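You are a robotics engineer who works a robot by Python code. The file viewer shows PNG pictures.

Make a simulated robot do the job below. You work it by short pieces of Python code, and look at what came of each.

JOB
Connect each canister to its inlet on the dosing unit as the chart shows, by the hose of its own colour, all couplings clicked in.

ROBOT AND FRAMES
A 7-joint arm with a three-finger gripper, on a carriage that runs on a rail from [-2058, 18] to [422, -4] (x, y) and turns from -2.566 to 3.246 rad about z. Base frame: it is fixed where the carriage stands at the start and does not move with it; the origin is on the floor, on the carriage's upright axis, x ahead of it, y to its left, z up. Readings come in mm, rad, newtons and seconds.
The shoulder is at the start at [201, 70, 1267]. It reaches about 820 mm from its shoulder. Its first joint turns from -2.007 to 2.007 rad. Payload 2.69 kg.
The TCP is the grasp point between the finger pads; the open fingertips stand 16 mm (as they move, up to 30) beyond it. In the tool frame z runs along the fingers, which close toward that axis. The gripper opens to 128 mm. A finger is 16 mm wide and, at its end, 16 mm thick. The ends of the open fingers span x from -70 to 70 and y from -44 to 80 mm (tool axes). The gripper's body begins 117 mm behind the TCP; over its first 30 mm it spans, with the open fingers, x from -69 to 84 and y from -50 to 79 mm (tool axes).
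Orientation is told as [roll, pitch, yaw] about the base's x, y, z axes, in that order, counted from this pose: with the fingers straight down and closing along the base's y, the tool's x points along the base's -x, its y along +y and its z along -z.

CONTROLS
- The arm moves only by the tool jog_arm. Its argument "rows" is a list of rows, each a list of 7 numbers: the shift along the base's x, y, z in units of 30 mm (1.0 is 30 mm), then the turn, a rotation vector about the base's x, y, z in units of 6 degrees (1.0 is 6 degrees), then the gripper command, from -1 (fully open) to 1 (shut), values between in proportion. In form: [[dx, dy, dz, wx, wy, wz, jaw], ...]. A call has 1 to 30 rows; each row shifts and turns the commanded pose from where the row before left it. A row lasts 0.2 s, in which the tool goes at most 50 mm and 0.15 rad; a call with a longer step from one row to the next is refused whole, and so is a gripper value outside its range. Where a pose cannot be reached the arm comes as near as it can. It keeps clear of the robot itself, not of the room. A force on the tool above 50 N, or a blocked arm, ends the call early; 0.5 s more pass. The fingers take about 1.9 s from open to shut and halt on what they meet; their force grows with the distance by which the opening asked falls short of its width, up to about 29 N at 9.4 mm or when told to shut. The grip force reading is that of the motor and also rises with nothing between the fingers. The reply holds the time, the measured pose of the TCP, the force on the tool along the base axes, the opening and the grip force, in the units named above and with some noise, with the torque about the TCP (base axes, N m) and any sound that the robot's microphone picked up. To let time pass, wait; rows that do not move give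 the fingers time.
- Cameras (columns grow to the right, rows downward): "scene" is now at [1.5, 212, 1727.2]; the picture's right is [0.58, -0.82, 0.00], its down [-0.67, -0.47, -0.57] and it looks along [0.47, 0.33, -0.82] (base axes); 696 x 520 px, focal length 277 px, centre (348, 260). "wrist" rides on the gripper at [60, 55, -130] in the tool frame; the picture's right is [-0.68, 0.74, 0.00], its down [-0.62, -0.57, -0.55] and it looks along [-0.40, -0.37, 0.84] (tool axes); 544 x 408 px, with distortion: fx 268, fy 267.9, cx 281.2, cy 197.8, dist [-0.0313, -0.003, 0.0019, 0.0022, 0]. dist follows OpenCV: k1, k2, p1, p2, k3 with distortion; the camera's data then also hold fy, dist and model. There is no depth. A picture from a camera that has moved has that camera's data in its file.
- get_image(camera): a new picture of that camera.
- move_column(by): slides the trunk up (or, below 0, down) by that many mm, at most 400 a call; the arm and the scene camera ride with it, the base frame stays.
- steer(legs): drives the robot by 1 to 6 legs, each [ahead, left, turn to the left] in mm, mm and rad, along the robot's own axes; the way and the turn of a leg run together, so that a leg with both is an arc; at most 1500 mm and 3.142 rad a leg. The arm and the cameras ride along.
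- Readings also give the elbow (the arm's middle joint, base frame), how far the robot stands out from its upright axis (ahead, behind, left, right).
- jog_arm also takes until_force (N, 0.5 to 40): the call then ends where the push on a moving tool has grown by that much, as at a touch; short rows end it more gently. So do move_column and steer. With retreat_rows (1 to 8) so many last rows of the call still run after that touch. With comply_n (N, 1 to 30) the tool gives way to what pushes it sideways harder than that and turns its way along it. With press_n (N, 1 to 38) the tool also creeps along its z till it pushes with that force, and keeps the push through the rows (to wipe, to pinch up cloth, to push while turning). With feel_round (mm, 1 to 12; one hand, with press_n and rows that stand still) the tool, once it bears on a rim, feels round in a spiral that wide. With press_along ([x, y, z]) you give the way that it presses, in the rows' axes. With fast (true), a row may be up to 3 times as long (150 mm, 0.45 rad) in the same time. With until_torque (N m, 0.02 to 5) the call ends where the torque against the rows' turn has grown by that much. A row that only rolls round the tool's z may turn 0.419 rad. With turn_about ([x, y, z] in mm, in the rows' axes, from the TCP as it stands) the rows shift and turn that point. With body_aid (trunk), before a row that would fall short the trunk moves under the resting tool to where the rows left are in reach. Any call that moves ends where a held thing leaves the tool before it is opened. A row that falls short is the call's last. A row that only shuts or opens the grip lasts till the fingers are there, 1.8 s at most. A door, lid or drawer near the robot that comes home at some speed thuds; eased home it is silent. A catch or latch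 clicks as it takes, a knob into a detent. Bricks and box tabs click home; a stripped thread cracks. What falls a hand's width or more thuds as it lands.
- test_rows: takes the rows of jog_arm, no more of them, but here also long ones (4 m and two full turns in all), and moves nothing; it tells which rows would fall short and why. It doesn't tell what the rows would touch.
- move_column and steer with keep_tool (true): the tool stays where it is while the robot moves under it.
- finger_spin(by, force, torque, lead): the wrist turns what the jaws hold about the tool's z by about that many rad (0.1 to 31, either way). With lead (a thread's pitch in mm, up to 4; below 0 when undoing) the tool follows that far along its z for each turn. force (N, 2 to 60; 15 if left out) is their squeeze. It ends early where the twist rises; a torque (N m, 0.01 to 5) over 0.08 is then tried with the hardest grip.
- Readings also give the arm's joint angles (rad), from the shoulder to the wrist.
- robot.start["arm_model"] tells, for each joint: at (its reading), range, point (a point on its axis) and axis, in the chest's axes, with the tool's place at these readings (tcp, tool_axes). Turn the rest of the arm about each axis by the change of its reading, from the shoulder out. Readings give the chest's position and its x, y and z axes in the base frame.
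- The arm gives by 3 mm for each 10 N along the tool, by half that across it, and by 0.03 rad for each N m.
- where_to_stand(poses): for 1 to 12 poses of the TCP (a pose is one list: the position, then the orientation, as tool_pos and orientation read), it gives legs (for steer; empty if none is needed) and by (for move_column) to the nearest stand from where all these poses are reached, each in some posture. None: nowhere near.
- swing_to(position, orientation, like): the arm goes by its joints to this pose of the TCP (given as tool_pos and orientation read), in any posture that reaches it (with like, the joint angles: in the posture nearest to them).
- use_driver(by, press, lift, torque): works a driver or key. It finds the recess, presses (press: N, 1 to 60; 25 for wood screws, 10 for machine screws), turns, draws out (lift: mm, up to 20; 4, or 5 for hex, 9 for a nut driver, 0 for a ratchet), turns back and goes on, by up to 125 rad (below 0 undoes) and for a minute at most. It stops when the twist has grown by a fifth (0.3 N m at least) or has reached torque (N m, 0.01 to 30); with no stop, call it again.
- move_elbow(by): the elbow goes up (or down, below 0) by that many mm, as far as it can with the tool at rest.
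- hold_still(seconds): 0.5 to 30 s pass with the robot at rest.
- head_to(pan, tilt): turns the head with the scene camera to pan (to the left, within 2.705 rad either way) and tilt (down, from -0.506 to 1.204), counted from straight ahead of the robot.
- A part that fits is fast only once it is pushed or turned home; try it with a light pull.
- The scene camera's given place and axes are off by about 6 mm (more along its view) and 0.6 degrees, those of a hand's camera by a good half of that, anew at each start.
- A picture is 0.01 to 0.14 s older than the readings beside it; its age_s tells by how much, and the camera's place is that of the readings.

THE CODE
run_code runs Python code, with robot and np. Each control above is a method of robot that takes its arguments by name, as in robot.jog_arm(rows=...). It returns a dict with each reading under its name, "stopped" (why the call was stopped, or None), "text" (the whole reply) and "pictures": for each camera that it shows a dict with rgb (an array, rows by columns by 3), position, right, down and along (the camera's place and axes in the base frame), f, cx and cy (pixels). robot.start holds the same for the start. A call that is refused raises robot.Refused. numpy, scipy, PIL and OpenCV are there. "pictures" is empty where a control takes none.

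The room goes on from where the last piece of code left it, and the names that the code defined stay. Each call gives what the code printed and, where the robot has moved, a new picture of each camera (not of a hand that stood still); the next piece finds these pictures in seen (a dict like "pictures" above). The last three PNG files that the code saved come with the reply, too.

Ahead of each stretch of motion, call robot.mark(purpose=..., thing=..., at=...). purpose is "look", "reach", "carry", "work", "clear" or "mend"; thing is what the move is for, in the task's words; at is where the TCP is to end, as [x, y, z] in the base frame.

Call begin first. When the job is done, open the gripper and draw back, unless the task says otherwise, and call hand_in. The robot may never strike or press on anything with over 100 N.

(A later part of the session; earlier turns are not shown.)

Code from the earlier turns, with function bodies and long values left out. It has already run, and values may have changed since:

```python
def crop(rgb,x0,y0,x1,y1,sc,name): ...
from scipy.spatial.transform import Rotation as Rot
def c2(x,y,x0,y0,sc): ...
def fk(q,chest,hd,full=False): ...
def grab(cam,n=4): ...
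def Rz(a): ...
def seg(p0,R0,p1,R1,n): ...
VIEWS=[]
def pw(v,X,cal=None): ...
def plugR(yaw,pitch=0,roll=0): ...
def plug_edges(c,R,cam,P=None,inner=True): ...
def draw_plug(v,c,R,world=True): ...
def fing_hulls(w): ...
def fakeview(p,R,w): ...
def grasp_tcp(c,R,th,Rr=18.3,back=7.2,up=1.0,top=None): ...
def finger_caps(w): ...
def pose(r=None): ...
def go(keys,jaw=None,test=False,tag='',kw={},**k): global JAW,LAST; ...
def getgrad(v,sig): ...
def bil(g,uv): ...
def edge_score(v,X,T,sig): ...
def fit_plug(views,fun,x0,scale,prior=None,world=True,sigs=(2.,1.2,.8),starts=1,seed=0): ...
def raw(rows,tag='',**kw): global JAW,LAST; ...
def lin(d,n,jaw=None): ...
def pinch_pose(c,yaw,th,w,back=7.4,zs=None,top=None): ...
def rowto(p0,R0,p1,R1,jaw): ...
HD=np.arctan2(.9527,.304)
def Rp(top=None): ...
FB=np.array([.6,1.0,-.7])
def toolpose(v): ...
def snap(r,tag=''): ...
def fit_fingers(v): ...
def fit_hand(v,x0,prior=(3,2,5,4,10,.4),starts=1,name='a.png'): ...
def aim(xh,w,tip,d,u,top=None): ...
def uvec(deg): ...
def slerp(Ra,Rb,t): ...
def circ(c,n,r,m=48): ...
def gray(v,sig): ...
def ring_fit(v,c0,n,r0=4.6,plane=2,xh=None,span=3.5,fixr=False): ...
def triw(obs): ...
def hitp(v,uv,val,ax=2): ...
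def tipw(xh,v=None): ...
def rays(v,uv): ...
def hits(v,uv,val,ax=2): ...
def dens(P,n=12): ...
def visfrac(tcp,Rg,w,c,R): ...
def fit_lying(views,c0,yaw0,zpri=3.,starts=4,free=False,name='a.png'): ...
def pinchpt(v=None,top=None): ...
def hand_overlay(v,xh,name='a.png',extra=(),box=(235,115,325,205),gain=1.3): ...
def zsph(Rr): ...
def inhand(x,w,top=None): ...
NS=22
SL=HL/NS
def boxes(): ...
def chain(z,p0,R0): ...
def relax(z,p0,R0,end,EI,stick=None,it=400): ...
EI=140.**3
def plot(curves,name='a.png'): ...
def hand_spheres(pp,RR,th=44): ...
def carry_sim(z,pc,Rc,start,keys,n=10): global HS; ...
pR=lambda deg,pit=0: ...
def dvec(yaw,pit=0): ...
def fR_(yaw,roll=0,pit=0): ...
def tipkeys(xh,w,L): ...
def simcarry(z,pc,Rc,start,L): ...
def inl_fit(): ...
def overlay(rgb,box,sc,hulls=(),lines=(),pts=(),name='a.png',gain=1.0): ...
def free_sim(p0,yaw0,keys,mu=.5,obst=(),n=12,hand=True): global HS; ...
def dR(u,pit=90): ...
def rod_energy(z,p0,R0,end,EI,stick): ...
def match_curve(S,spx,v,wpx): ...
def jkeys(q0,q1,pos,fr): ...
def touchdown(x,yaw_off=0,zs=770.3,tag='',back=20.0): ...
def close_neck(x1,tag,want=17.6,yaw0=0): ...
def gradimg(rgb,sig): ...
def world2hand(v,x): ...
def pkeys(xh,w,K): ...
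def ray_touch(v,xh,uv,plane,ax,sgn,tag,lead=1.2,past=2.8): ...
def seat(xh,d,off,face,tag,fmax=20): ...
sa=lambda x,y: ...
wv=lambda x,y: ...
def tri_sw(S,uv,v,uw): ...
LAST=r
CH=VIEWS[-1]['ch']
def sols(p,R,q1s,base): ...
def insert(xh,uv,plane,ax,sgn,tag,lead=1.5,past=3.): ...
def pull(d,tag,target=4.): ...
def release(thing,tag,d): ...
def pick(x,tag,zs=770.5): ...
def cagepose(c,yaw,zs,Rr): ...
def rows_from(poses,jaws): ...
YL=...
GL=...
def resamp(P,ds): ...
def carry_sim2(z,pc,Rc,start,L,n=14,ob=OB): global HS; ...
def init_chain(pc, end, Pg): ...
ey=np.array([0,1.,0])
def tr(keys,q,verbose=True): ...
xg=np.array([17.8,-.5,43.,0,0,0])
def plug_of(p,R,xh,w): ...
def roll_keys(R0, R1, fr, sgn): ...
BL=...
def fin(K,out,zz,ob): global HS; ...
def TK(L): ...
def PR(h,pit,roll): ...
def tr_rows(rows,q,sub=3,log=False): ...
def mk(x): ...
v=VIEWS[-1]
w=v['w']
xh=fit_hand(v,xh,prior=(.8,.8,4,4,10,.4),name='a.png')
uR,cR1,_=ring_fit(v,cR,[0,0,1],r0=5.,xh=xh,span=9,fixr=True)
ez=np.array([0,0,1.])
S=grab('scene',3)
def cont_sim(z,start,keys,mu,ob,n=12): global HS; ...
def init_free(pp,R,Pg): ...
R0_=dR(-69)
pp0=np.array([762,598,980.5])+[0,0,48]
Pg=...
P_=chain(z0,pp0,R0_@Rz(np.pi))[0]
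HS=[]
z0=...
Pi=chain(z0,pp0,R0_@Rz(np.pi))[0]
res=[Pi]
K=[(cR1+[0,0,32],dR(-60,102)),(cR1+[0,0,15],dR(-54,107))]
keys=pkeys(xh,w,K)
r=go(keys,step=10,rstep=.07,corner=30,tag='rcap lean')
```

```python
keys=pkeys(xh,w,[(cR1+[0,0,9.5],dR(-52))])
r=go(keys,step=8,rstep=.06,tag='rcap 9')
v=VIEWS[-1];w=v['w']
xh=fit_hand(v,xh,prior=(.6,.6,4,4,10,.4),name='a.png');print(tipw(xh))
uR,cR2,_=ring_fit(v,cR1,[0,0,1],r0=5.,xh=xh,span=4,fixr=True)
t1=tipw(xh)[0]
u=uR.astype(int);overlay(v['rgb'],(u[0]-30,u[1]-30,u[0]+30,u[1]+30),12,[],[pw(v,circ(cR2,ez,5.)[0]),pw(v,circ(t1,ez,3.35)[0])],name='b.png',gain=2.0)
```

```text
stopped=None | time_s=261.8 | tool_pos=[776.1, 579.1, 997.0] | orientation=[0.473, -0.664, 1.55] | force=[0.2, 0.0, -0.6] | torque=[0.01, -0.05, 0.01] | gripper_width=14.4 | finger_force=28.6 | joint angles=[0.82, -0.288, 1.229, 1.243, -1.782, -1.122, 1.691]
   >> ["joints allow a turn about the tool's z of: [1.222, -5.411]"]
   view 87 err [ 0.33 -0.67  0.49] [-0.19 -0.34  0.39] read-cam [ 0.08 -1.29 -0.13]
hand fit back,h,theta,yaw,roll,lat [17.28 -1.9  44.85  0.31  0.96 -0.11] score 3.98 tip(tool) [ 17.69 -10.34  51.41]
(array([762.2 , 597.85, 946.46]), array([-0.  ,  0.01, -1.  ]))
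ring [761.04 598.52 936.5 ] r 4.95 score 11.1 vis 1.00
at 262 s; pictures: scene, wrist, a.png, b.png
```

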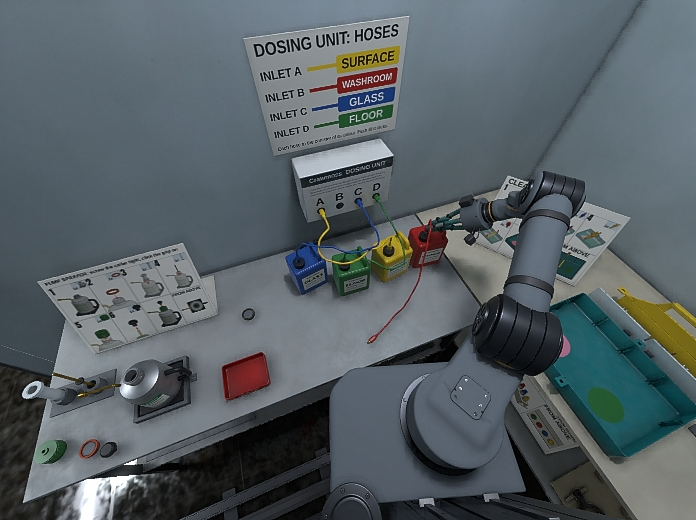

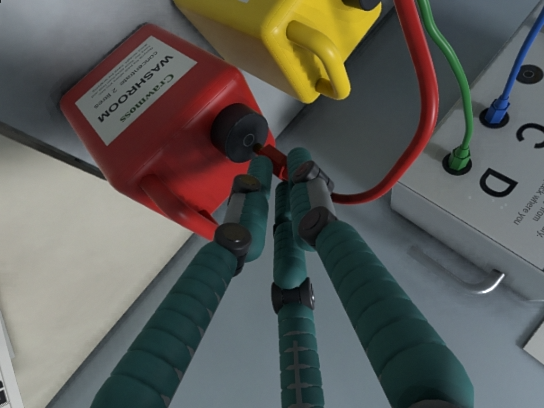

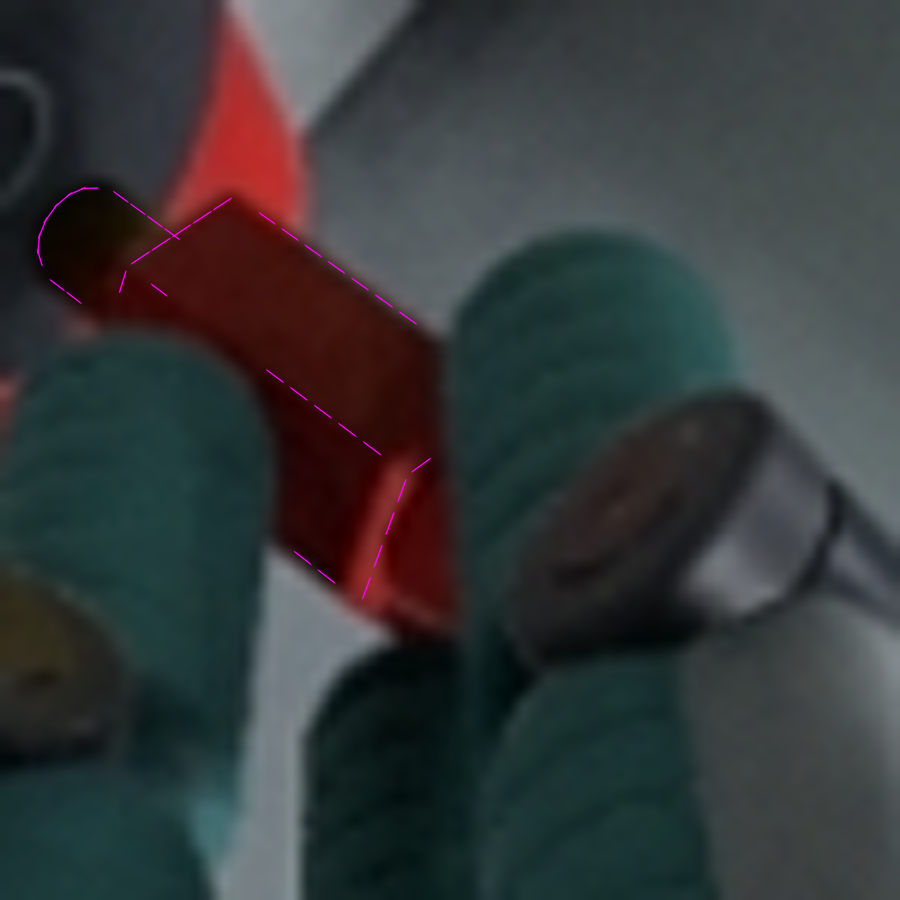

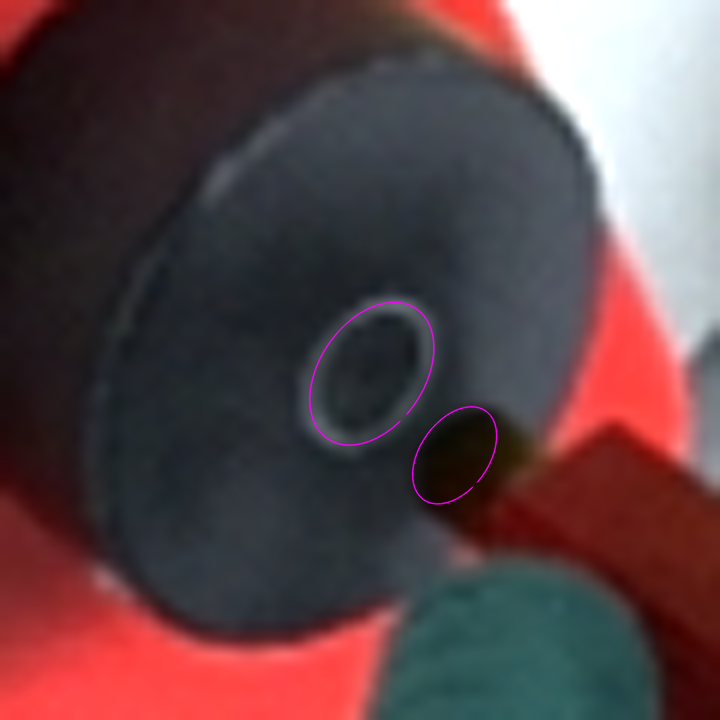

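```python
robot.mark(purpose='work',thing='red hose plug into red canister',at=[float(a) for a in pose()[0]+[-1,0,-22]])
ok,c3=insert(xh,uR+[-.25,.1],936.5,2,-1,'rcap')
print(ok,c3)
```

```text
tip [762.2  597.85 946.46] -> [761.5  596.69 938.  ] -> [760.71 601.78 933.5 ]
stopped=stopped in row 11: the force on the tool changed by as much as was asked; the commanded pose now lies on the row's line, as far along as the tool got | time_s=264.6 | tool_pos=[773.9, 579.7, 987.0] | orientation=[0.475, -0.664, 1.55] | force=[0.7, 0.1, 0.5] | torque=[0.03, 0.0, 0.02] | gripper_width=14.4 | finger_force=29.3 | joint angles=[0.817, -0.284, 1.257, 1.232, -1.773, -1.114, 1.67]
   >> ["joints allow a turn about the tool's z of: [1.222, -5.411]", "stopped in row 11: the force on the tool changed by as much as was asked; the commanded pose now lies on the row's line, as far along as the tool got"]
   view 88 pose [775.19 580.01 986.54]
tip now [761.29 597.52 935.91]
ring [761.49 599.1  935.91] r 5.12 score 19.9 vis 0.33
offset [0.19 1.58 0.  ]
stopped=stopped in row 9: the force on the tool changed by as much as was asked; the commanded pose now lies on the row's line, as far along as the tool got | time_s=266.9 | tool_pos=[775.1, 580.5, 982.2] | orientation=[0.474, -0.662, 1.549] | force=[-0.6, -2.0, -1.0] | torque=[-0.09, 0.01, 0.02] | gripper_width=14.4 | finger_force=28.7 | joint angles=[0.808, -0.278, 1.272, 1.213, -1.778, -1.115, 1.677]
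   >> ["joints allow a turn about the tool's z of: [1.222, -5.411]", "stopped in row 9: the force on the tool changed by as much as was asked; the commanded pose now lies on the row's line, as far along as the tool got"]
   view 89 pose [774.33 582.09 982.46]
depth 4.1
stopped=stopped in row 12: the force on the tool changed by as much as was asked; the commanded pose now lies on the row's line, as far along as the tool got | time_s=269.9 | tool_pos=[774.9, 579.8, 978.2] | orientation=[0.485, -0.677, 1.547] | force=[-0.7, -2.2, 4.3] | torque=[0.02, 0.05, 0.03] | gripper_width=14.4 | finger_force=28.5 | joint angles=[0.806, -0.265, 1.3, 1.192, -1.761, -1.131, 1.658]
   >> ["joints allow a turn about the tool's z of: [1.396, -5.411]", 'heard: snap', "stopped in row 12: the force on the tool changed by as much as was asked; the commanded pose now lies on the row's line, as far along as the tool got"]
   view 90 pose [776.57 582.   976.35]
depth 9.9
snap True
stopped=None | time_s=271.0 | tool_pos=[774.8, 581.5, 977.9] | orientation=[0.475, -0.658, 1.546] | force=[0.7, -2.1, -6.1] | torque=[-0.22, -0.05, 0.06] | gripper_width=14.4 | finger_force=28.6 | joint angles=[0.803, -0.271, 1.283, 1.213, -1.777, -1.108, 1.67]
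   >> ['mean force: [-0.06, -2.47, -5.4]', "joints allow a turn about the tool's z of: [1.222, -5.411]"]
   view 91 pose [774.96 580.42 976.86]
(array([761.02, 597.57, 926.12]), array([-0.01,  0.  , -1.  ]))
True [761.49 599.1  935.91]
at 271 s; pictures: scene, wrist, b.png
```

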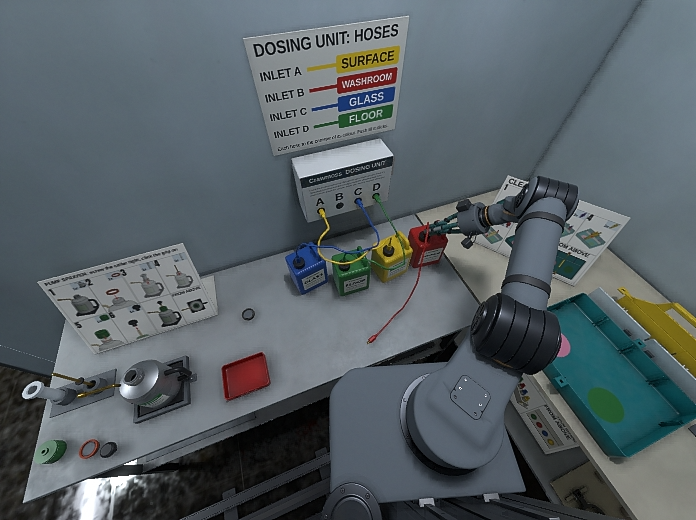

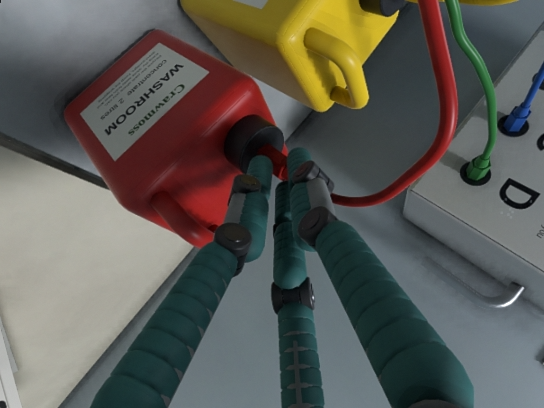

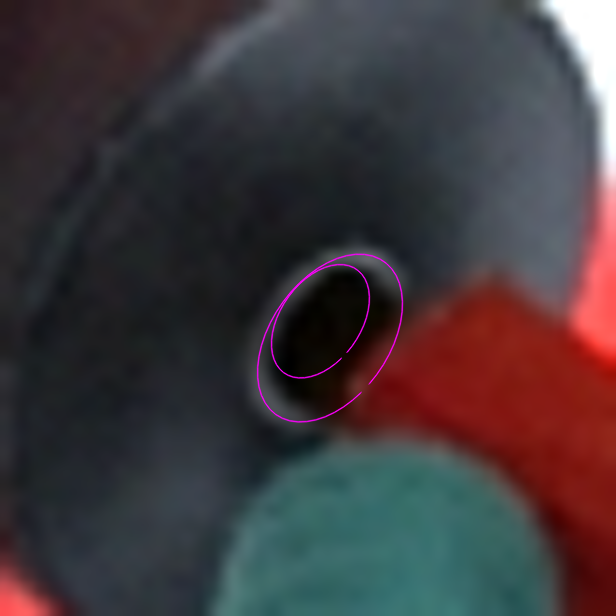

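```python
S=grab('scene',3);crop(S['rgb'],350,210,460,360,6,'a.png')
q=np.array(LAST['joint angles'])
cF=hits(S,(372,339),770);print(cF)
for top in(1,2,0):
    try:
        pp,RR=pinch_pose(cF,np.radians(-160),43,14,back=17.5,top=top)
    except Exception as e: print(e);continue
    print('top',top)
    for s in sols(pp,RR,[-.4,.2,.8],q):
        P=fk(s,CH+FB,HD,True)[2];print('   pick',s.round(2),'d %.1f'%np.abs(s-q).sum(),'el',P[3].round(),'wr',P[5].round())
    for ro in(0,30):
        pp,RR=aim(xg,13.5,[478,745,1047],[0,1,0],fR_(90,ro)[:,2],top=top)
        for s in sols(pp,RR,[-.6,0,.5],q):
            P=fk(s,CH+FB,HD,True)[2];print('   B roll',ro,s.round(2),'el',P[3].round(),'wr',P[5].round())
```

```text
[445.68 354.32 770.  ]
top 1
   pick [-0.4   0.95  1.72  1.29  0.03  1.1  -1.81] d 10.4 el [ 616.  392. 1209.] wr [665. 434. 982.]
   pick [-0.4   0.95  1.72  1.29 -2.52 -1.1   1.92] d 4.0 el [ 616.  392. 1209.] wr [665. 434. 982.]
   pick [ 0.2   0.1   1.69  1.53  0.43  0.87 -1.87] d 9.4 el [ 657.  422. 1217.] wr [665. 434. 982.]
   pick [ 0.2   0.1   1.69  1.53 -2.25 -0.87  1.73] d 2.5 el [ 657.  422. 1217.] wr [665. 434. 982.]
   pick [ 0.8  -0.78  1.71  1.38  0.59  1.   -1.78] d 9.0 el [ 650.  390. 1213.] wr [665. 434. 982.]
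   pick [ 0.8  -0.78  1.71  1.38 -2.02 -1.    1.89] d 1.7 el [ 650.  390. 1213.] wr [665. 434. 982.]
   B roll 0 [-0.6   0.64  0.73  2.2   2.51  0.72 -1.63] el [ 449.  410. 1478.] wr [ 478.  488. 1258.]
   B roll 0 [-0.6   0.64  0.73  2.2  -0.26 -0.72  1.88] el [ 449.  410. 1478.] wr [ 478.  488. 1258.]
   B roll 0 [ 0.   -0.27  0.71  2.28  0.15 -0.78  1.78] el [ 475.  418. 1483.] wr [ 478.  488. 1258.]
   B roll 0 [ 0.5  -0.98  0.77  2.06  0.4  -0.6   1.62] el [ 495.  385. 1469.] wr [ 478.  488. 1258.]
   B roll 30 [-0.6   0.93  0.89  1.93  1.57  0.96 -0.77] el [ 520.  403. 1440.] wr [ 583.  488. 1230.]
   B roll 30 [-0.6   0.93  0.89  1.93 -1.07 -0.96  2.88] el [ 520.  403. 1440.] wr [ 583.  488. 1230.]
   B roll 30 [ 0.    0.08  0.83  2.15  1.96  0.98 -1.01] el [ 557.  423. 1454.] wr [ 583.  488. 1230.]
   B roll 30 [ 0.    0.08  0.83  2.16 -0.66 -0.98  2.65] el [ 557.  423. 1454.] wr [ 583.  488. 1230.]
   B roll 30 [ 0.5  -0.65  0.86  2.05  2.19  0.88 -0.94] el [ 570.  401. 1448.] wr [ 583.  488. 1230.]
   B roll 30 [ 0.5  -0.65  0.86  2.05 -0.49 -0.88  2.66] el [ 570.  401. 1448.] wr [ 583.  488. 1230.]
top 2
   pick [-0.4   0.95  1.72  1.29  0.03  1.1   0.28] d 8.3 el [ 616.  392. 1209.] wr [665. 434. 982.]
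   pick [-0.4   0.95  1.72  1.29 -2.52 -1.1  -2.27] d 7.6 el [ 616.  392. 1209.] wr [665. 434. 982.]
   pick [0.2  0.1  1.69 1.53 0.43 0.87 0.22] d 7.3 el [ 657.  422. 1217.] wr [665. 434. 982.]
   pick [ 0.2   0.1   1.69  1.53 -2.25 -0.87 -2.46] d 6.5 el [ 657.  422. 1217.] wr [665. 434. 982.]
   pick [ 0.8  -0.78  1.71  1.38  0.59  1.    0.31] d 6.9 el [ 650.  390. 1213.] wr [665. 434. 982.]
   pick [ 0.8  -0.78  1.71  1.38 -2.02 -1.   -2.3 ] d 5.4 el [ 650.  390. 1213.] wr [665. 434. 982.]
   B roll 0 [-0.6   0.64  0.73  2.2   2.51  0.72  0.46] el [ 449.  410. 1478.] wr [ 478.  488. 1258.]
   B roll 0 [-0.6   0.64  0.73  2.2  -0.26 -0.72 -2.31] el [ 449.  410. 1478.] wr [ 478.  488. 1258.]
   B roll 0 [ 0.   -0.27  0.71  2.28  0.15 -0.78 -2.41] el [ 475.  418. 1483.] wr [ 478.  488. 1258.]
   B roll 0 [ 0.5  -0.98  0.77  2.06  0.4  -0.6  -2.57] el [ 495.  385. 1469.] wr [ 478.  488. 1258.]
   B roll 30 [-0.6   0.93  0.89  1.93  1.57  0.96  1.32] el [ 520.  403. 1440.] wr [ 583.  488. 1230.]
   B roll 30 [-0.6   0.93  0.89  1.93 -1.07 -0.96 -1.31] el [ 520.  403. 1440.] wr [ 583.  488. 1230.]
   B roll 30 [0.   0.08 0.83 2.15 1.96 0.98 1.08] el [ 557.  423. 1454.] wr [ 583.  488. 1230.]
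   B roll 30 [ 0.    0.08  0.83  2.15 -0.66 -0.98 -1.54] el [ 557.  423. 1455.] wr [ 583.  488. 1230.]
   B roll 30 [ 0.5  -0.65  0.86  2.05  2.19  0.88  1.15] el [ 570.  401. 1448.] wr [ 583.  488. 1230.]
   B roll 30 [ 0.5  -0.65  0.86  2.05 -0.49 -0.88 -1.53] el [ 570.  401. 1448.] wr [ 583.  488. 1230.]
top 0
   pick [-0.4   0.95  1.72  1.29  0.03  1.1   0.28] d 8.3 el [ 616.  392. 1209.] wr [665. 434. 982.]
   pick [-0.4   0.95  1.72  1.29 -2.52 -1.1  -2.27] d 7.6 el [ 616.  392. 1209.] wr [665. 434. 982.]
   pick [0.2  0.1  1.69 1.53 0.43 0.87 0.22] d 7.3 el [ 657.  422. 1217.] wr [665. 434. 982.]
   pick [ 0.2   0.1   1.69  1.53 -2.25 -0.87 -2.46] d 6.5 el [ 657.  422. 1217.] wr [665. 434. 982.]
   pick [ 0.8  -0.78  1.71  1.38  0.59  1.    0.31] d 6.9 el [ 650.  390. 1213.] wr [665. 434. 982.]
   pick [ 0.8  -0.78  1.71  1.38 -2.02 -1.   -2.3 ] d 5.4 el [ 650.  390. 1213.] wr [665. 434. 982.]
   B roll 0 [-0.6   0.64  0.73  2.2   2.51  0.72  0.46] el [ 449.  410. 1478.] wr [ 478.  488. 1258.]
   B roll 0 [-0.6   0.64  0.73  2.2  -0.26 -0.72 -2.31] el [ 449.  410. 1478.] wr [ 478.  488. 1258.]
   B roll 0 [ 0.   -0.27  0.71  2.28  0.15 -0.78 -2.41] el [ 475.  418. 1483.] wr [ 478.  488. 1258.]
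   B roll 0 [ 0.5  -0.98  0.77  2.06  0.4  -0.6  -2.57] el [ 495.  385. 1469.] wr [ 478.  488. 1258.]
   B roll 30 [-0.6   0.93  0.89  1.93  1.57  0.96  1.32] el [ 520.  403. 1440.] wr [ 583.  488. 1230.]
   B roll 30 [-0.6   0.93  0.89  1.93 -1.07 -0.96 -1.31] el [ 520.  403. 1440.] wr [ 583.  488. 1230.]
   B roll 30 [0.   0.08 0.83 2.15 1.96 0.98 1.08] el [ 557.  423. 1454.] wr [ 583.  488. 1230.]
   B roll 30 [ 0.    0.08  0.83  2.15 -0.66 -0.98 -1.54] el [ 557.  423. 1455.] wr [ 583.  488. 1230.]
   B roll 30 [ 0.5  -0.65  0.86  2.05  2.19  0.88  1.15] el [ 570.  401. 1448.] wr [ 583.  488. 1230.]
   B roll 30 [ 0.5  -0.65  0.86  2.05 -0.49 -0.88 -1.53] el [ 570.  401. 1448.] wr [ 583.  488. 1230.]
at 271 s; pictures: a.png
```

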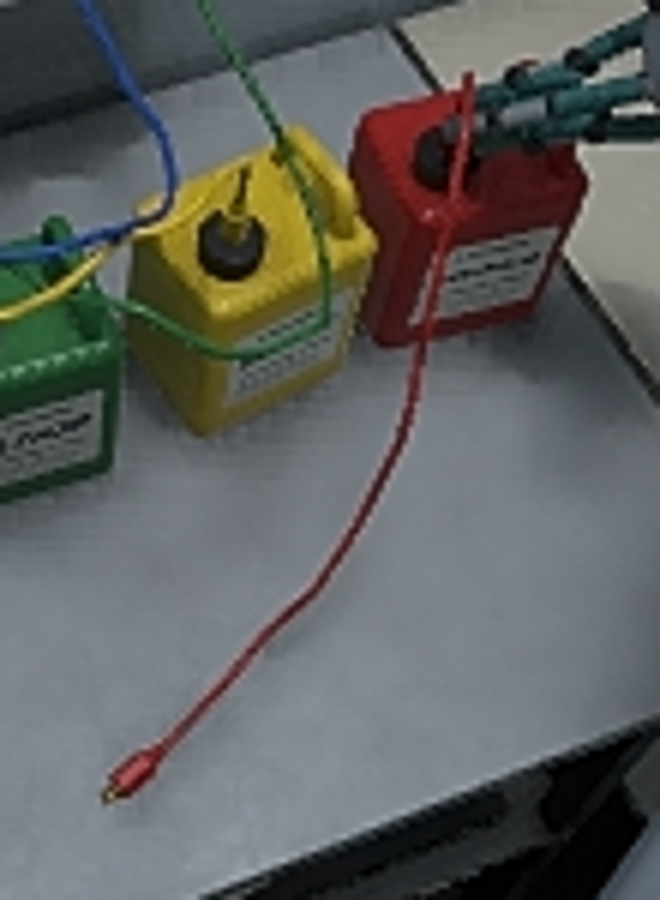

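```python
for a,zs in [((108,797),(768,)),((133,774),(770,)),((160,752),(772,)),((210,700),(770,778)),((262,645),(766,780)),((318,588),(770,790,810)),((370,500),(820,850,880)),((408,420),(880,920,950)),((432,320),(960,990,1020))]:
    uv=c2(*a,350,210,6);print(a,[hits(S,uv,z).round() for z in zs])
v=VIEWS[-1]
match_curve(S,[c2(*a,350,210,6) for a in [(468,80),(462,150),(448,220),(432,320)]],v,[(335,200),(365,200),(400,184),(435,152),(449,120),(445,80),(436,35),(428,0)])
a=hits(S,c2(108,797,350,210,6),768);b=hits(S,c2(160,752,350,210,6),772);c_=hits(S,c2(210,700,350,210,6),774)
print(np.degrees(np.arctan2(*(a-b)[1::-1])),np.degrees(np.arctan2(*(a-c_)[1::-1])))
```

```text
(108, 797) [array([427., 349., 768.])]
(133, 774) [array([445., 356., 770.])]
(160, 752) [array([465., 362., 772.])]
(210, 700) [array([508., 381., 770.]), array([506., 379., 778.])]
(262, 645) [array([554., 403., 766.]), array([550., 398., 780.])]
(318, 588) [array([603., 424., 770.]), array([596., 416., 790.]), array([589., 409., 810.])]
(370, 500) [array([643., 447., 820.]), array([630., 434., 850.]), array([618., 422., 880.])]
(408, 420) [array([665., 461., 880.]), array([646., 443., 920.]), array([631., 429., 950.])]
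(432, 320) [array([672., 477., 960.]), array([656., 461., 990.]), array([ 640.,  445., 1020.])]
[428. 223.] [([757.0, 601.0, 1001.0], 0.2), ([743.0, 586.0, 1021.0], 0.3)]
[427. 235.] [([709.0, 537.0, 1027.0], 1.1)]
[424. 246.] [([692.0, 511.0, 1002.0], 8.8)]
[422. 263.] [([668.0, 473.0, 967.0], 64.9)]
-162.08297793187361 -159.08339138343732
at 271 s; pictures: none, as the robot has not moved
```

```python
r=release('red hose plug in red canister','rcap',[0,0,-1])
p,R=pose();zt=R[:,2];TOP=1
xf=np.array([445.,355.5,770,np.radians(-160),0,0])
pH,RH=pinch_pose(xf[:3],np.radians(-164),43,27,back=38,zs=802,top=1)
keys=[(p-zt*45,R),(np.array([765,430,1005.]),slerp(R,RH,.4)),(np.array([605,368,905.]),slerp(R,RH,.85)),(pH,RH)]
tr(keys,np.array(LAST['joint angles']))
go(keys,test=True,step=36,corner=90)
```

```text
stopped=None | time_s=273.1 | tool_pos=[784.8, 570.4, 995.1] | orientation=[0.485, -0.66, 1.54] | force=[-0.3, -0.3, -0.2] | torque=[0.02, -0.04, 0.01] | gripper_width=27.2 | finger_force=0.0 | joint angles=[0.817, -0.255, 1.244, 1.222, -1.794, -1.154, 1.705]
   >> ["joints allow a turn about the tool's z of: [1.222, -5.411]"]
   view 92 pose [785.05 570.09 994.56]
   [ 805.  545. 1026.] [ 0.86 -0.24  1.15  1.26 -1.83 -1.23  1.76] el [ 786.  281. 1372.] wr [ 931.  389. 1222.]
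   [ 765.  430. 1005.] [ 0.9  -0.23  1.1   1.4  -2.11 -1.35  1.92] el [ 792.  262. 1386.] wr [ 930.  355. 1219.]
   [605. 368. 905.] [ 0.81 -0.4   1.3   1.68 -2.23 -1.04  1.85] el [ 750.  338. 1332.] wr [ 797.  392. 1107.]
   [490. 368. 825.] [ 0.64 -0.49  1.58  1.61 -2.04 -0.92  1.77] el [ 676.  403. 1250.] wr [ 687.  425. 1016.]
trav 3.4 err 0.000
16 rows; every row is in reach
at 273 s; pictures: scene, wrist
```

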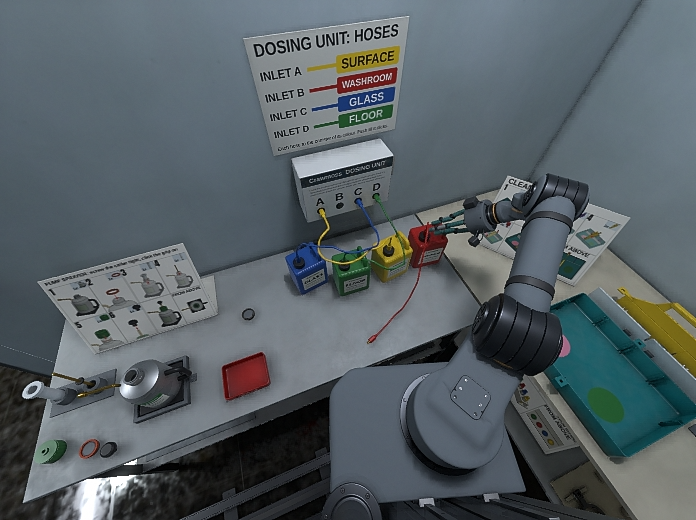

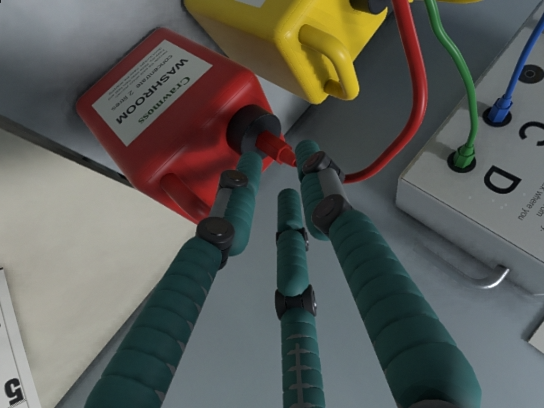

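```python
robot.mark(purpose='reach',thing='red hose free plug',at=[472,365,793])
r=go(keys,step=36,corner=90,tag='rnear hover')
v=VIEWS[-1]
xf1=fit_lying([v],xf[:3],xf[3],zpri=1.5,free=True)
print(pinchpt(),(xf1[:3]-pinchpt())@plugR(xf1[3]))
```

```text
stopped=None | time_s=276.7 | tool_pos=[488.2, 368.6, 825.8] | orientation=[0.815, -0.001, 1.852] | force=[0.2, 0.6, -0.1] | torque=[0.01, -0.01, 0.01] | gripper_width=27.2 | finger_force=0.0 | joint angles=[0.616, -0.463, 1.616, 1.571, -2.04, -0.915, 1.763]
   >> ["joints allow a turn about the tool's z of: [1.222, -5.934]"]
   view 93 err [-1.52  2.31 -0.83] [ 0.17 -0.26  0.2 ] read-cam [-0.36 -2.14  1.63]
plug [447.91 357.1  770.54] yaw -161.7 roll 4.1 pitch 2.9 score 4.89
[480.36 368.39 801.29] [ 34.36   0.53 -30.76]
at 277 s; pictures: scene, wrist, a.png
```

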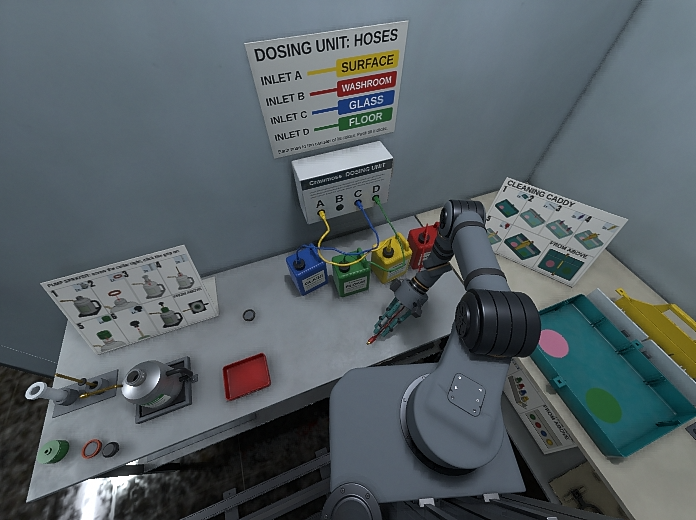

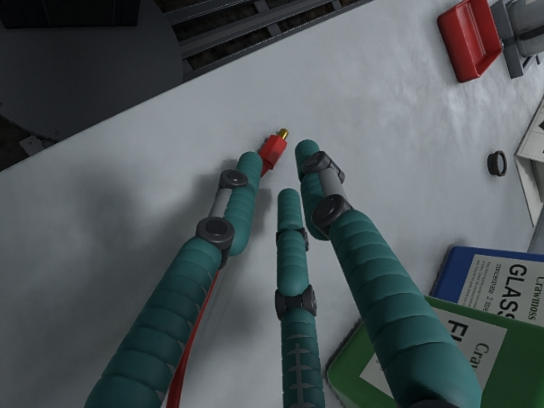

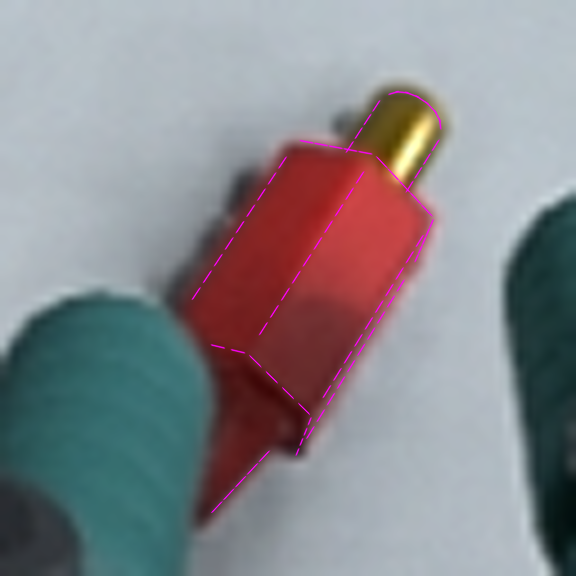

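```python
print(VIEWS[-1]['ch'],VIEWS[-2]['ch'],CH)
xh=pick(xf1,'rnear')
if xh is not None:
    w=VIEWS[-1]['w'];print(w,xh,tipw(xh))
```

```text
[ 402.    -2.8 1299.3] [ 401.4   -5.3 1291.8] [ 400.1   -3.1 1288. ]
stopped=stopped in row 12: the force on the tool changed by as much as was asked; the commanded pose now lies on the row's line, as far along as the tool got | time_s=279.6 | tool_pos=[474.3, 364.6, 794.4] | orientation=[0.817, 0.0, 1.891] | force=[0.5, 0.8, -0.2] | torque=[-0.01, -0.02, 0.06] | gripper_width=27.2 | finger_force=0.1 | joint angles=[0.574, -0.449, 1.73, 1.454, -2.051, -0.92, 1.768]
   >> ["joints allow a turn about the tool's z of: [1.222, -5.76]", "stopped in row 12: the force on the tool changed by as much as was asked; the commanded pose now lies on the row's line, as far along as the tool got"]
   view 94 pose [475.26 366.48 792.43]
pinch [467.09 363.81 769.57]
plug [447.14 356.76 769.53] yaw -160.3 roll 3.4 pitch 0.8 score 4.73
back,lat [21.16 -0.08 -0.04]
stopped=None | time_s=285.6 | tool_pos=[474.6, 364.0, 790.8] | orientation=[0.817, 0.0, 1.891] | force=[0.9, 0.0, 0.2] | torque=[-0.04, 0.0, -0.01] | gripper_width=12.3 | finger_force=28.8 | joint angles=[0.571, -0.447, 1.742, 1.44, -2.051, -0.922, 1.772]
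   >> ['mean force: [0.1, 0.0, 0.03]', "joints allow a turn about the tool's z of: [1.222, -5.76]"]
   view 95 pose [474.41 366.56 789.21]
hand fit back,h,theta,yaw,roll,lat [18.41 -0.19 42.43  1.53  1.14  0.43] score 4.57 tip(tool) [ 1.56 21.72 52.04]
12.3 [18.41 -0.19 42.43  1.53  1.14  0.43] (array([424.75, 348.48, 769.49]), array([-0.94, -0.34, -0.01]))
at 286 s; pictures: scene, wrist, a.png
```

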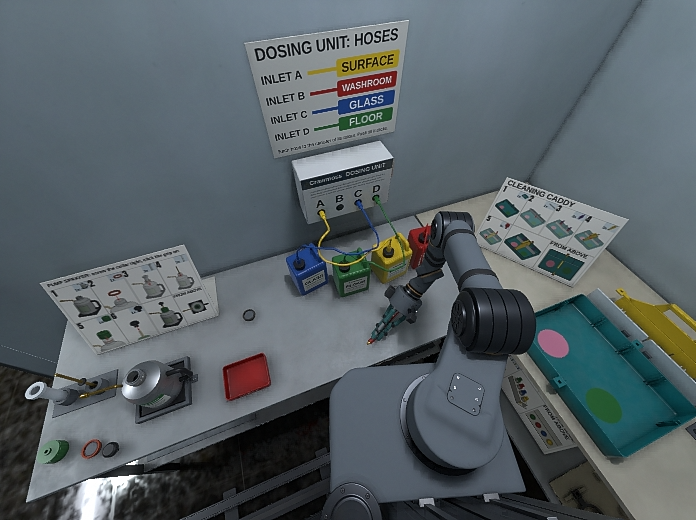

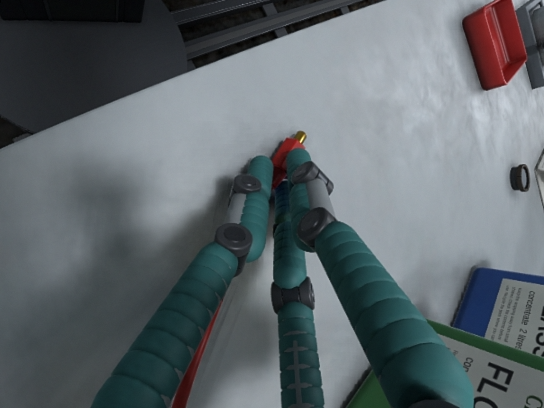

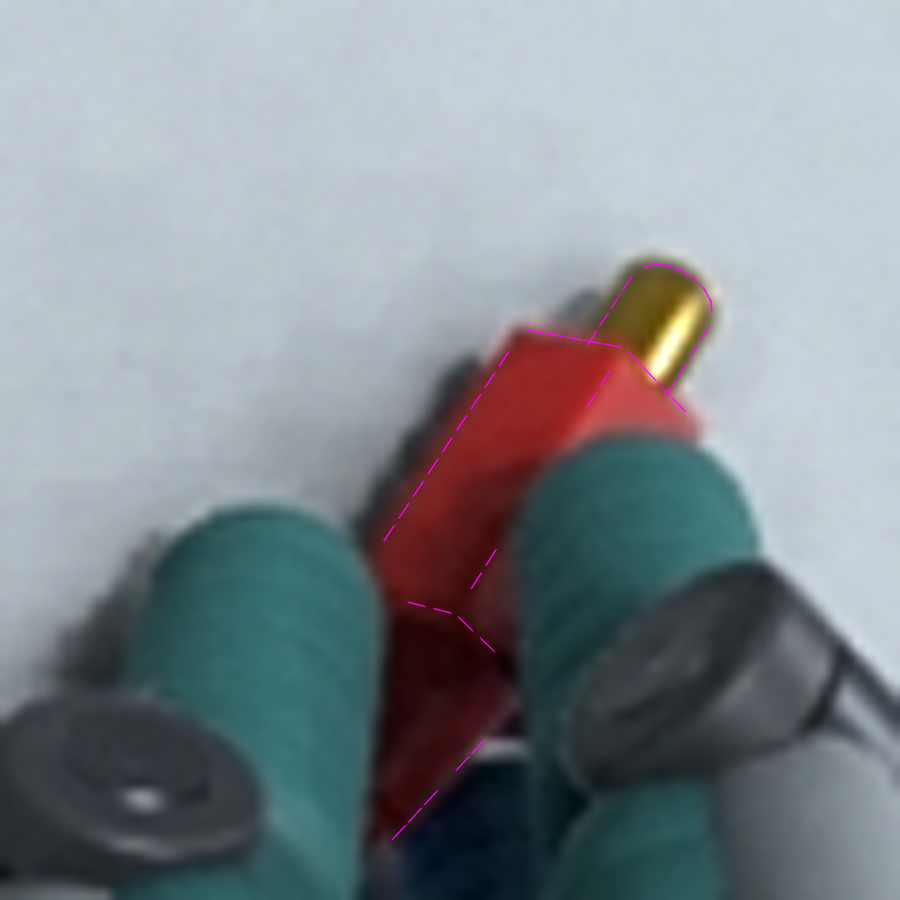

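```python
print(CH,VIEWS[-1]['ch'])
t0,d0=tipw(xh);st=(t0-d0*48,fR_(200,0,0));pcR=np.array([761,598,973.])
z0,RcR=init_chain(pcR,st,[pcR,(743,586,1021),(709,537,1027),(692,511,1002),(675,480,965),(660,455,900),(630,434,850),(590,410,805),(550,398,780),(508,381,775),st[0]])
OB4=[(p_,20.) for p_ in np.vstack([resamp(YL,10),resamp(GL,10),resamp(BL,10)])]
HS=list(OB4);z0=relax(z0,pcR,RcR,st,EI,it=800);P0=chain(z0,pcR,RcR)[0];HS=[]
L=[((470,375,900),185,5),((510,450,1080),150,15),((500,590,1145),112,15),((478,690,1105),90,10),((478,722,1047),90,10),((478,764,1047),90,10)]
z1,out=carry_sim2(z0,pcR,RcR,st,L,ob=OB4)
cols=[(255,200,200),(255,150,150),(255,100,100),(255,150,0),(200,120,0),(255,0,255),(160,0,0)]
plot([(YL,(230,190,0),2),(GL,(0,160,0),2),(BL,(0,0,255),2),(P0,(0,0,0),1)]+[(P,c,2 if i==6 else 1) for i,(P,c) in enumerate(zip(out,cols))])
keys=tipkeys(xh,w,L[:-1]);qn0=np.array(LAST['joint angles'])
tr(keys,qn0)
go(keys,test=True,step=34,corner=90)
```

```text
[ 400.1   -3.1 1288. ] [ 401.6   -2.4 1299.1]
   [523. 381. 919.] [ 0.68 -0.41  1.27  1.86 -2.04 -0.98  1.96] el [ 707.  378. 1340.] wr [ 728.  410. 1108.]
   [ 559.  428. 1098.] [ 0.72 -0.3   0.65  2.18 -1.87 -1.18  2.57] el [ 690.  286. 1494.] wr [ 759.  362. 1282.]
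   [ 525.  543. 1163.] [ 0.5  -0.31  0.29  2.49 -1.21 -0.86  2.63] el [ 587.  266. 1553.] wr [ 642.  367. 1347.]
   [ 481.  637. 1124.] [ 0.2  -0.45  0.44  2.49 -0.05 -0.74  2.06] el [ 504.  348. 1531.] wr [ 509.  430. 1311.]
   [ 481.  669. 1066.] [ 0.17 -0.42  0.71  2.35  0.02 -0.88  2.06] el [ 505.  408. 1482.] wr [ 509.  462. 1253.]
trav 8.7 err 0.000
23 rows; every row is in reach
at 288 s; pictures: scene, wrist, a.png
```

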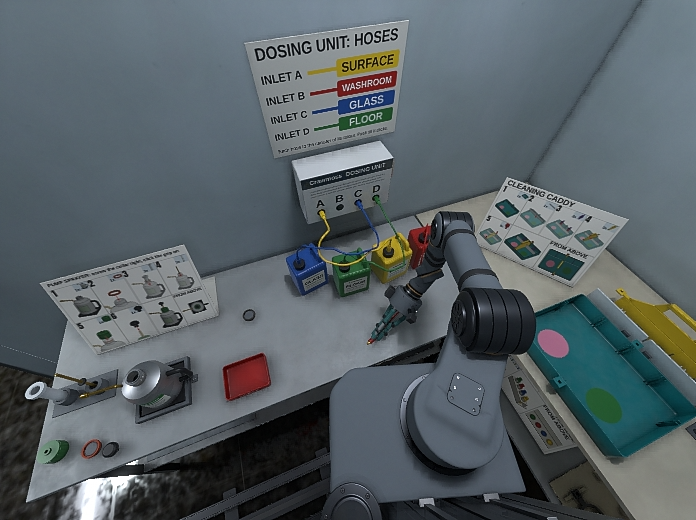

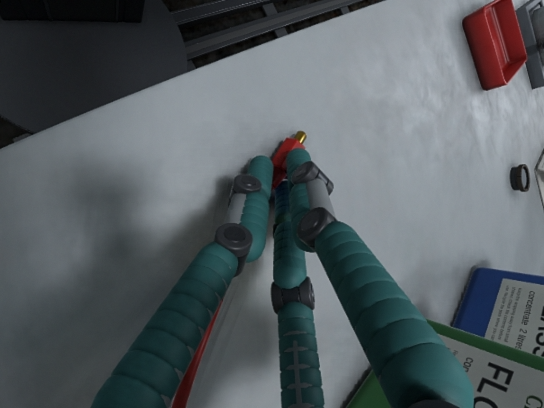

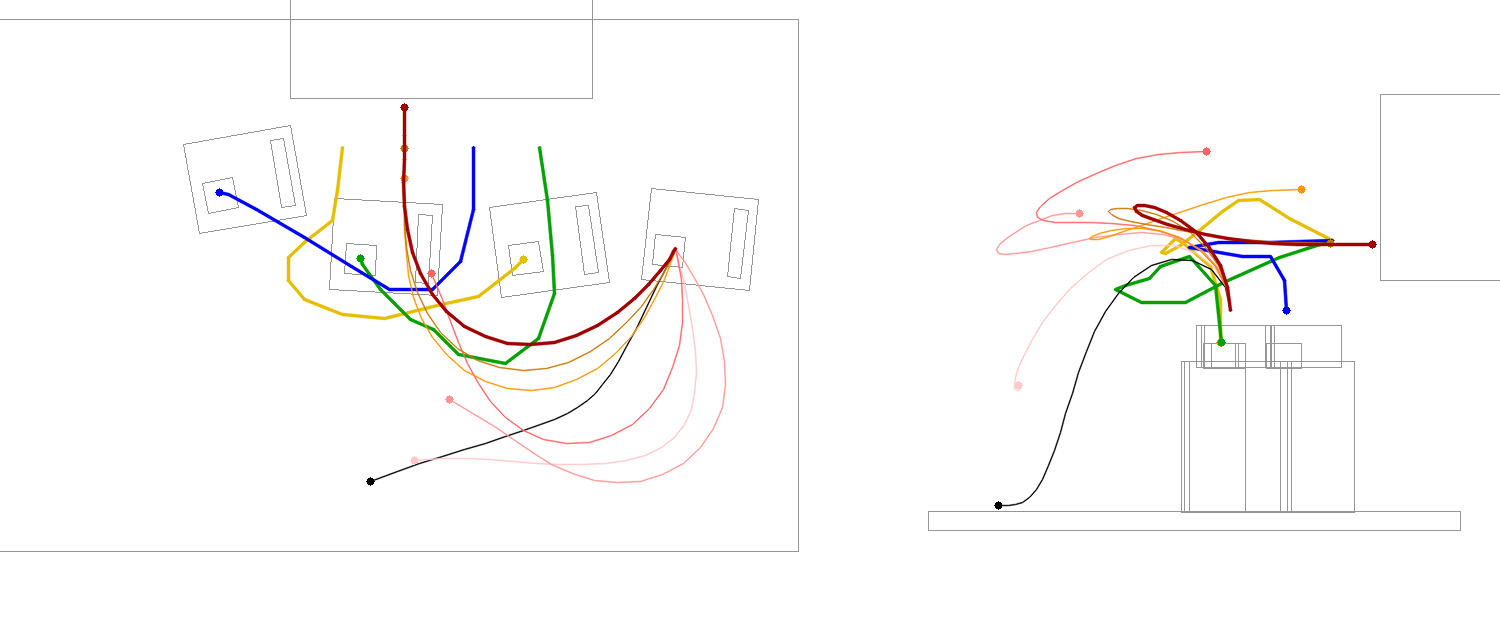

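```python
L=[((465,370,900),185,5),((505,445,1080),150,13),((500,590,1145),112,15),((478,692,1105),90,15),((477,722,1047),90,15)]
keys=tipkeys(xh,w,L)
robot.mark(purpose='carry',thing='red hose free plug to inlet B',at=[float(a) for a in keys[-1][0]+[0,22,0]])
r=go(keys,step=31,corner=80,tag='B 30')
v=VIEWS[-1];w=v['w']
xh=fit_hand(v,xh,prior=(.8,.8,4,4,10,.4),name='a.png');print(tipw(xh))
uB,cB,_=ring_fit(v,[477.6,752.3,1047],[0,1,0],r0=5.,plane=1,xh=xh,span=8,fixr=True)
t1=tipw(xh)[0]
u=uB.astype(int);overlay(v['rgb'],(u[0]-30,u[1]-30,u[0]+30,u[1]+30),12,[],[pw(v,circ(cB,ey,5.)[0]),pw(v,circ(t1,ey,3.35)[0])],name='b.png',gain=2.0)
```

```text
stopped=None | time_s=293.0 | tool_pos=[478.9, 664.3, 1066.3] | orientation=[0.825, 0.262, -0.034] | force=[-0.7, 0.8, -0.6] | torque=[-0.01, -0.01, -0.01] | gripper_width=12.3 | finger_force=29.2 | joint angles=[0.035, -0.157, 0.726, 2.379, -0.147, -0.956, 2.194]
   >> ["joints allow a turn about the tool's z of: [0.698, -5.061]"]
   view 96 err [-3.35 -5.09  1.94] [-0.06  0.01 -0.42] read-cam [ 0.18  0.47 -1.04]
hand fit back,h,theta,yaw,roll,lat [18.59  0.   43.21  2.5  -8.43  0.7 ] score 4.51 tip(tool) [ 2.55 22.39 51.63]
(array([ 473.28,  717.11, 1049.88]), array([-0.01,  1.  ,  0.02]))
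ring [ 478.67  752.3  1046.87] r 5.05 score 26.6 vis 1.00
at 293 s; pictures: scene, wrist, a.png, b.png
```

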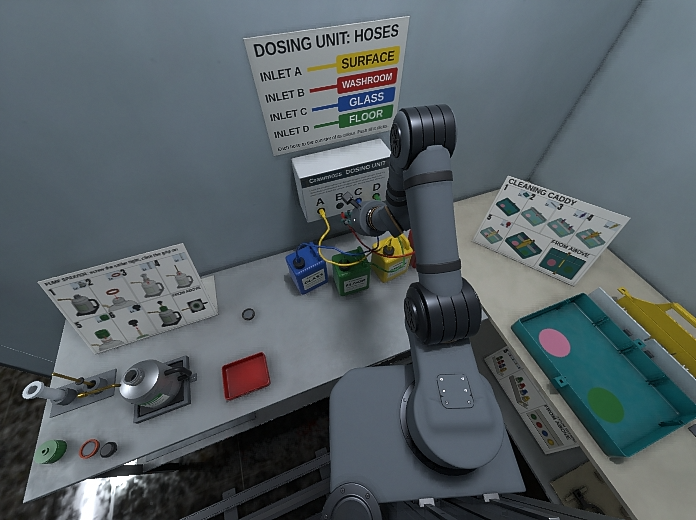

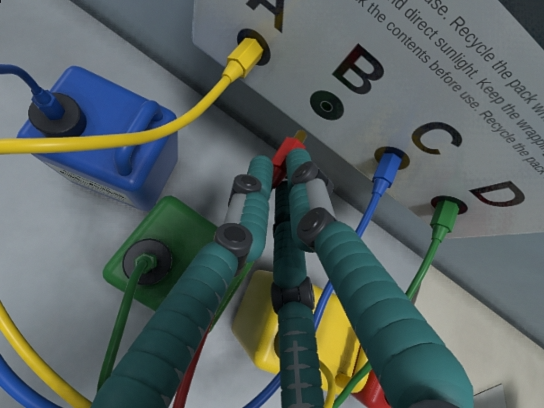

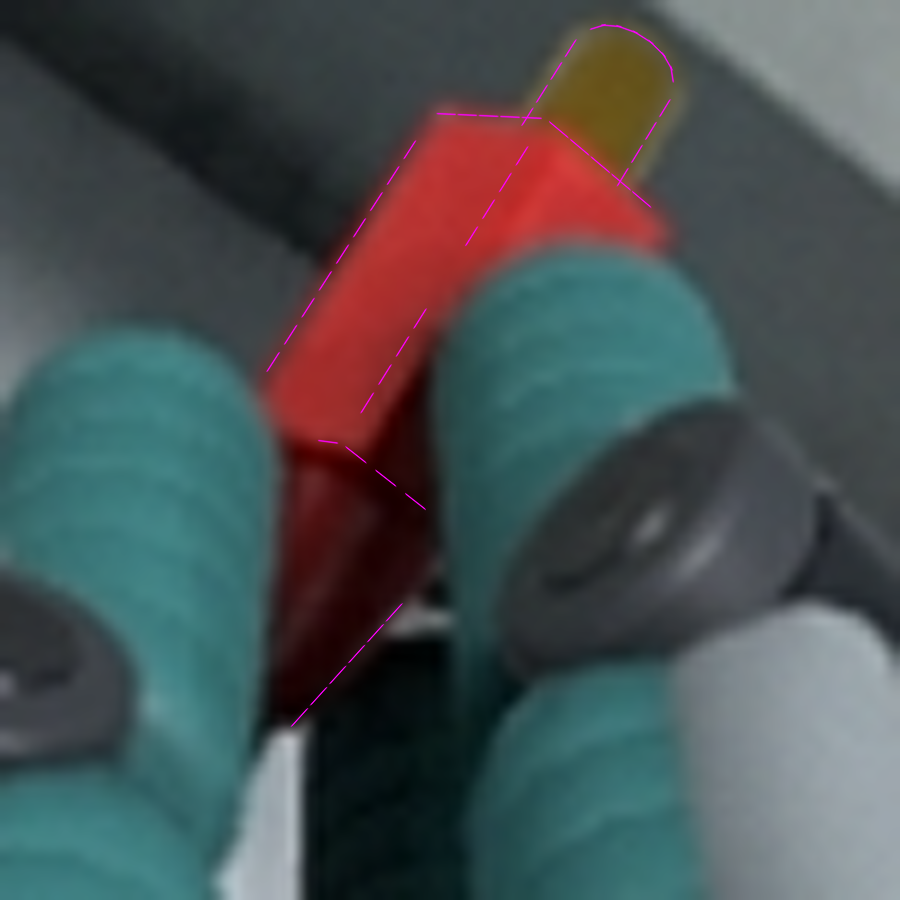

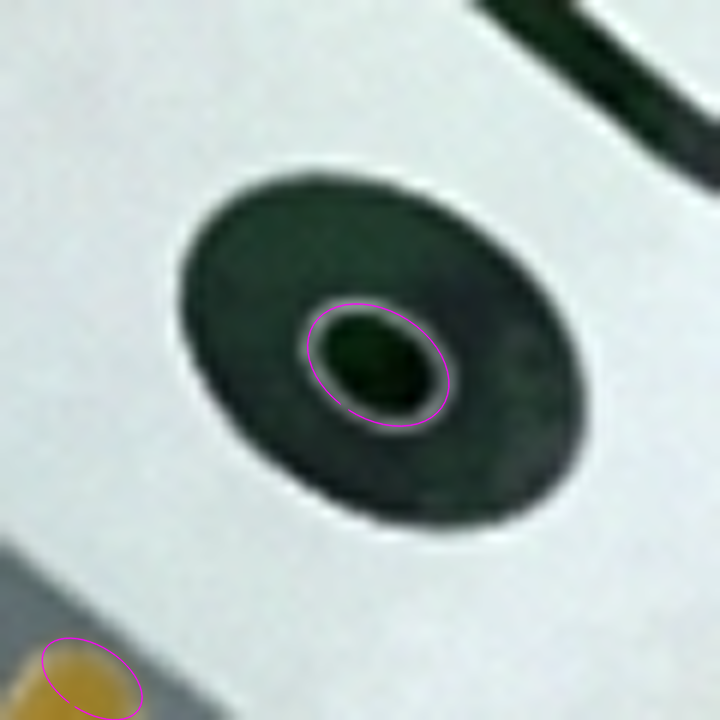

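```python
keys=tipkeys(xh,w,[(cB-[0,10,0],90,15)])
r=go(keys,step=9,tag='B 9')
v=VIEWS[-1];w=v['w']
xh1=fit_hand(v,xh,prior=(.6,.6,4,4,10,.4),name='a.png');print(tipw(xh1))
uB,cB2,_=ring_fit(v,cB,[0,1,0],r0=5.,plane=1,xh=xh1,span=4,fixr=True)
t1=tipw(xh1)[0]
u=uB.astype(int);overlay(v['rgb'],(u[0]-30,u[1]-30,u[0]+30,u[1]+30),12,[],[pw(v,circ(cB2,ey,5.)[0]),pw(v,circ(t1,ey,3.35)[0])],name='b.png',gain=2.0)
```

```text
stopped=None | time_s=296.3 | tool_pos=[484.5, 691.9, 1065.4] | orientation=[0.811, 0.256, -0.037] | force=[0.2, -0.3, -0.6] | torque=[-0.02, 0.01, 0.0] | gripper_width=12.3 | finger_force=28.7 | joint angles=[0.04, -0.166, 0.754, 2.241, -0.229, -0.824, 2.217]
   >> ["joints allow a turn about the tool's z of: [0.698, -5.236]"]
   view 97 err [ 0.82  2.67 -0.05] [ 0.37 -0.31  0.46] read-cam [-0.16 -0.05  0.26]
hand fit back,h,theta,yaw,roll,lat [18.8   0.17 42.2   1.9   5.11  0.79] score 4.60 tip(tool) [ 2.21 22.11 52.2 ]
(array([ 479.36,  745.26, 1046.47]), array([-0.  ,  1.  , -0.01]))
ring [ 478.85  752.3  1048.04] r 4.84 score 22.0 vis 1.00
at 296 s; pictures: scene, wrist, a.png, b.png
```

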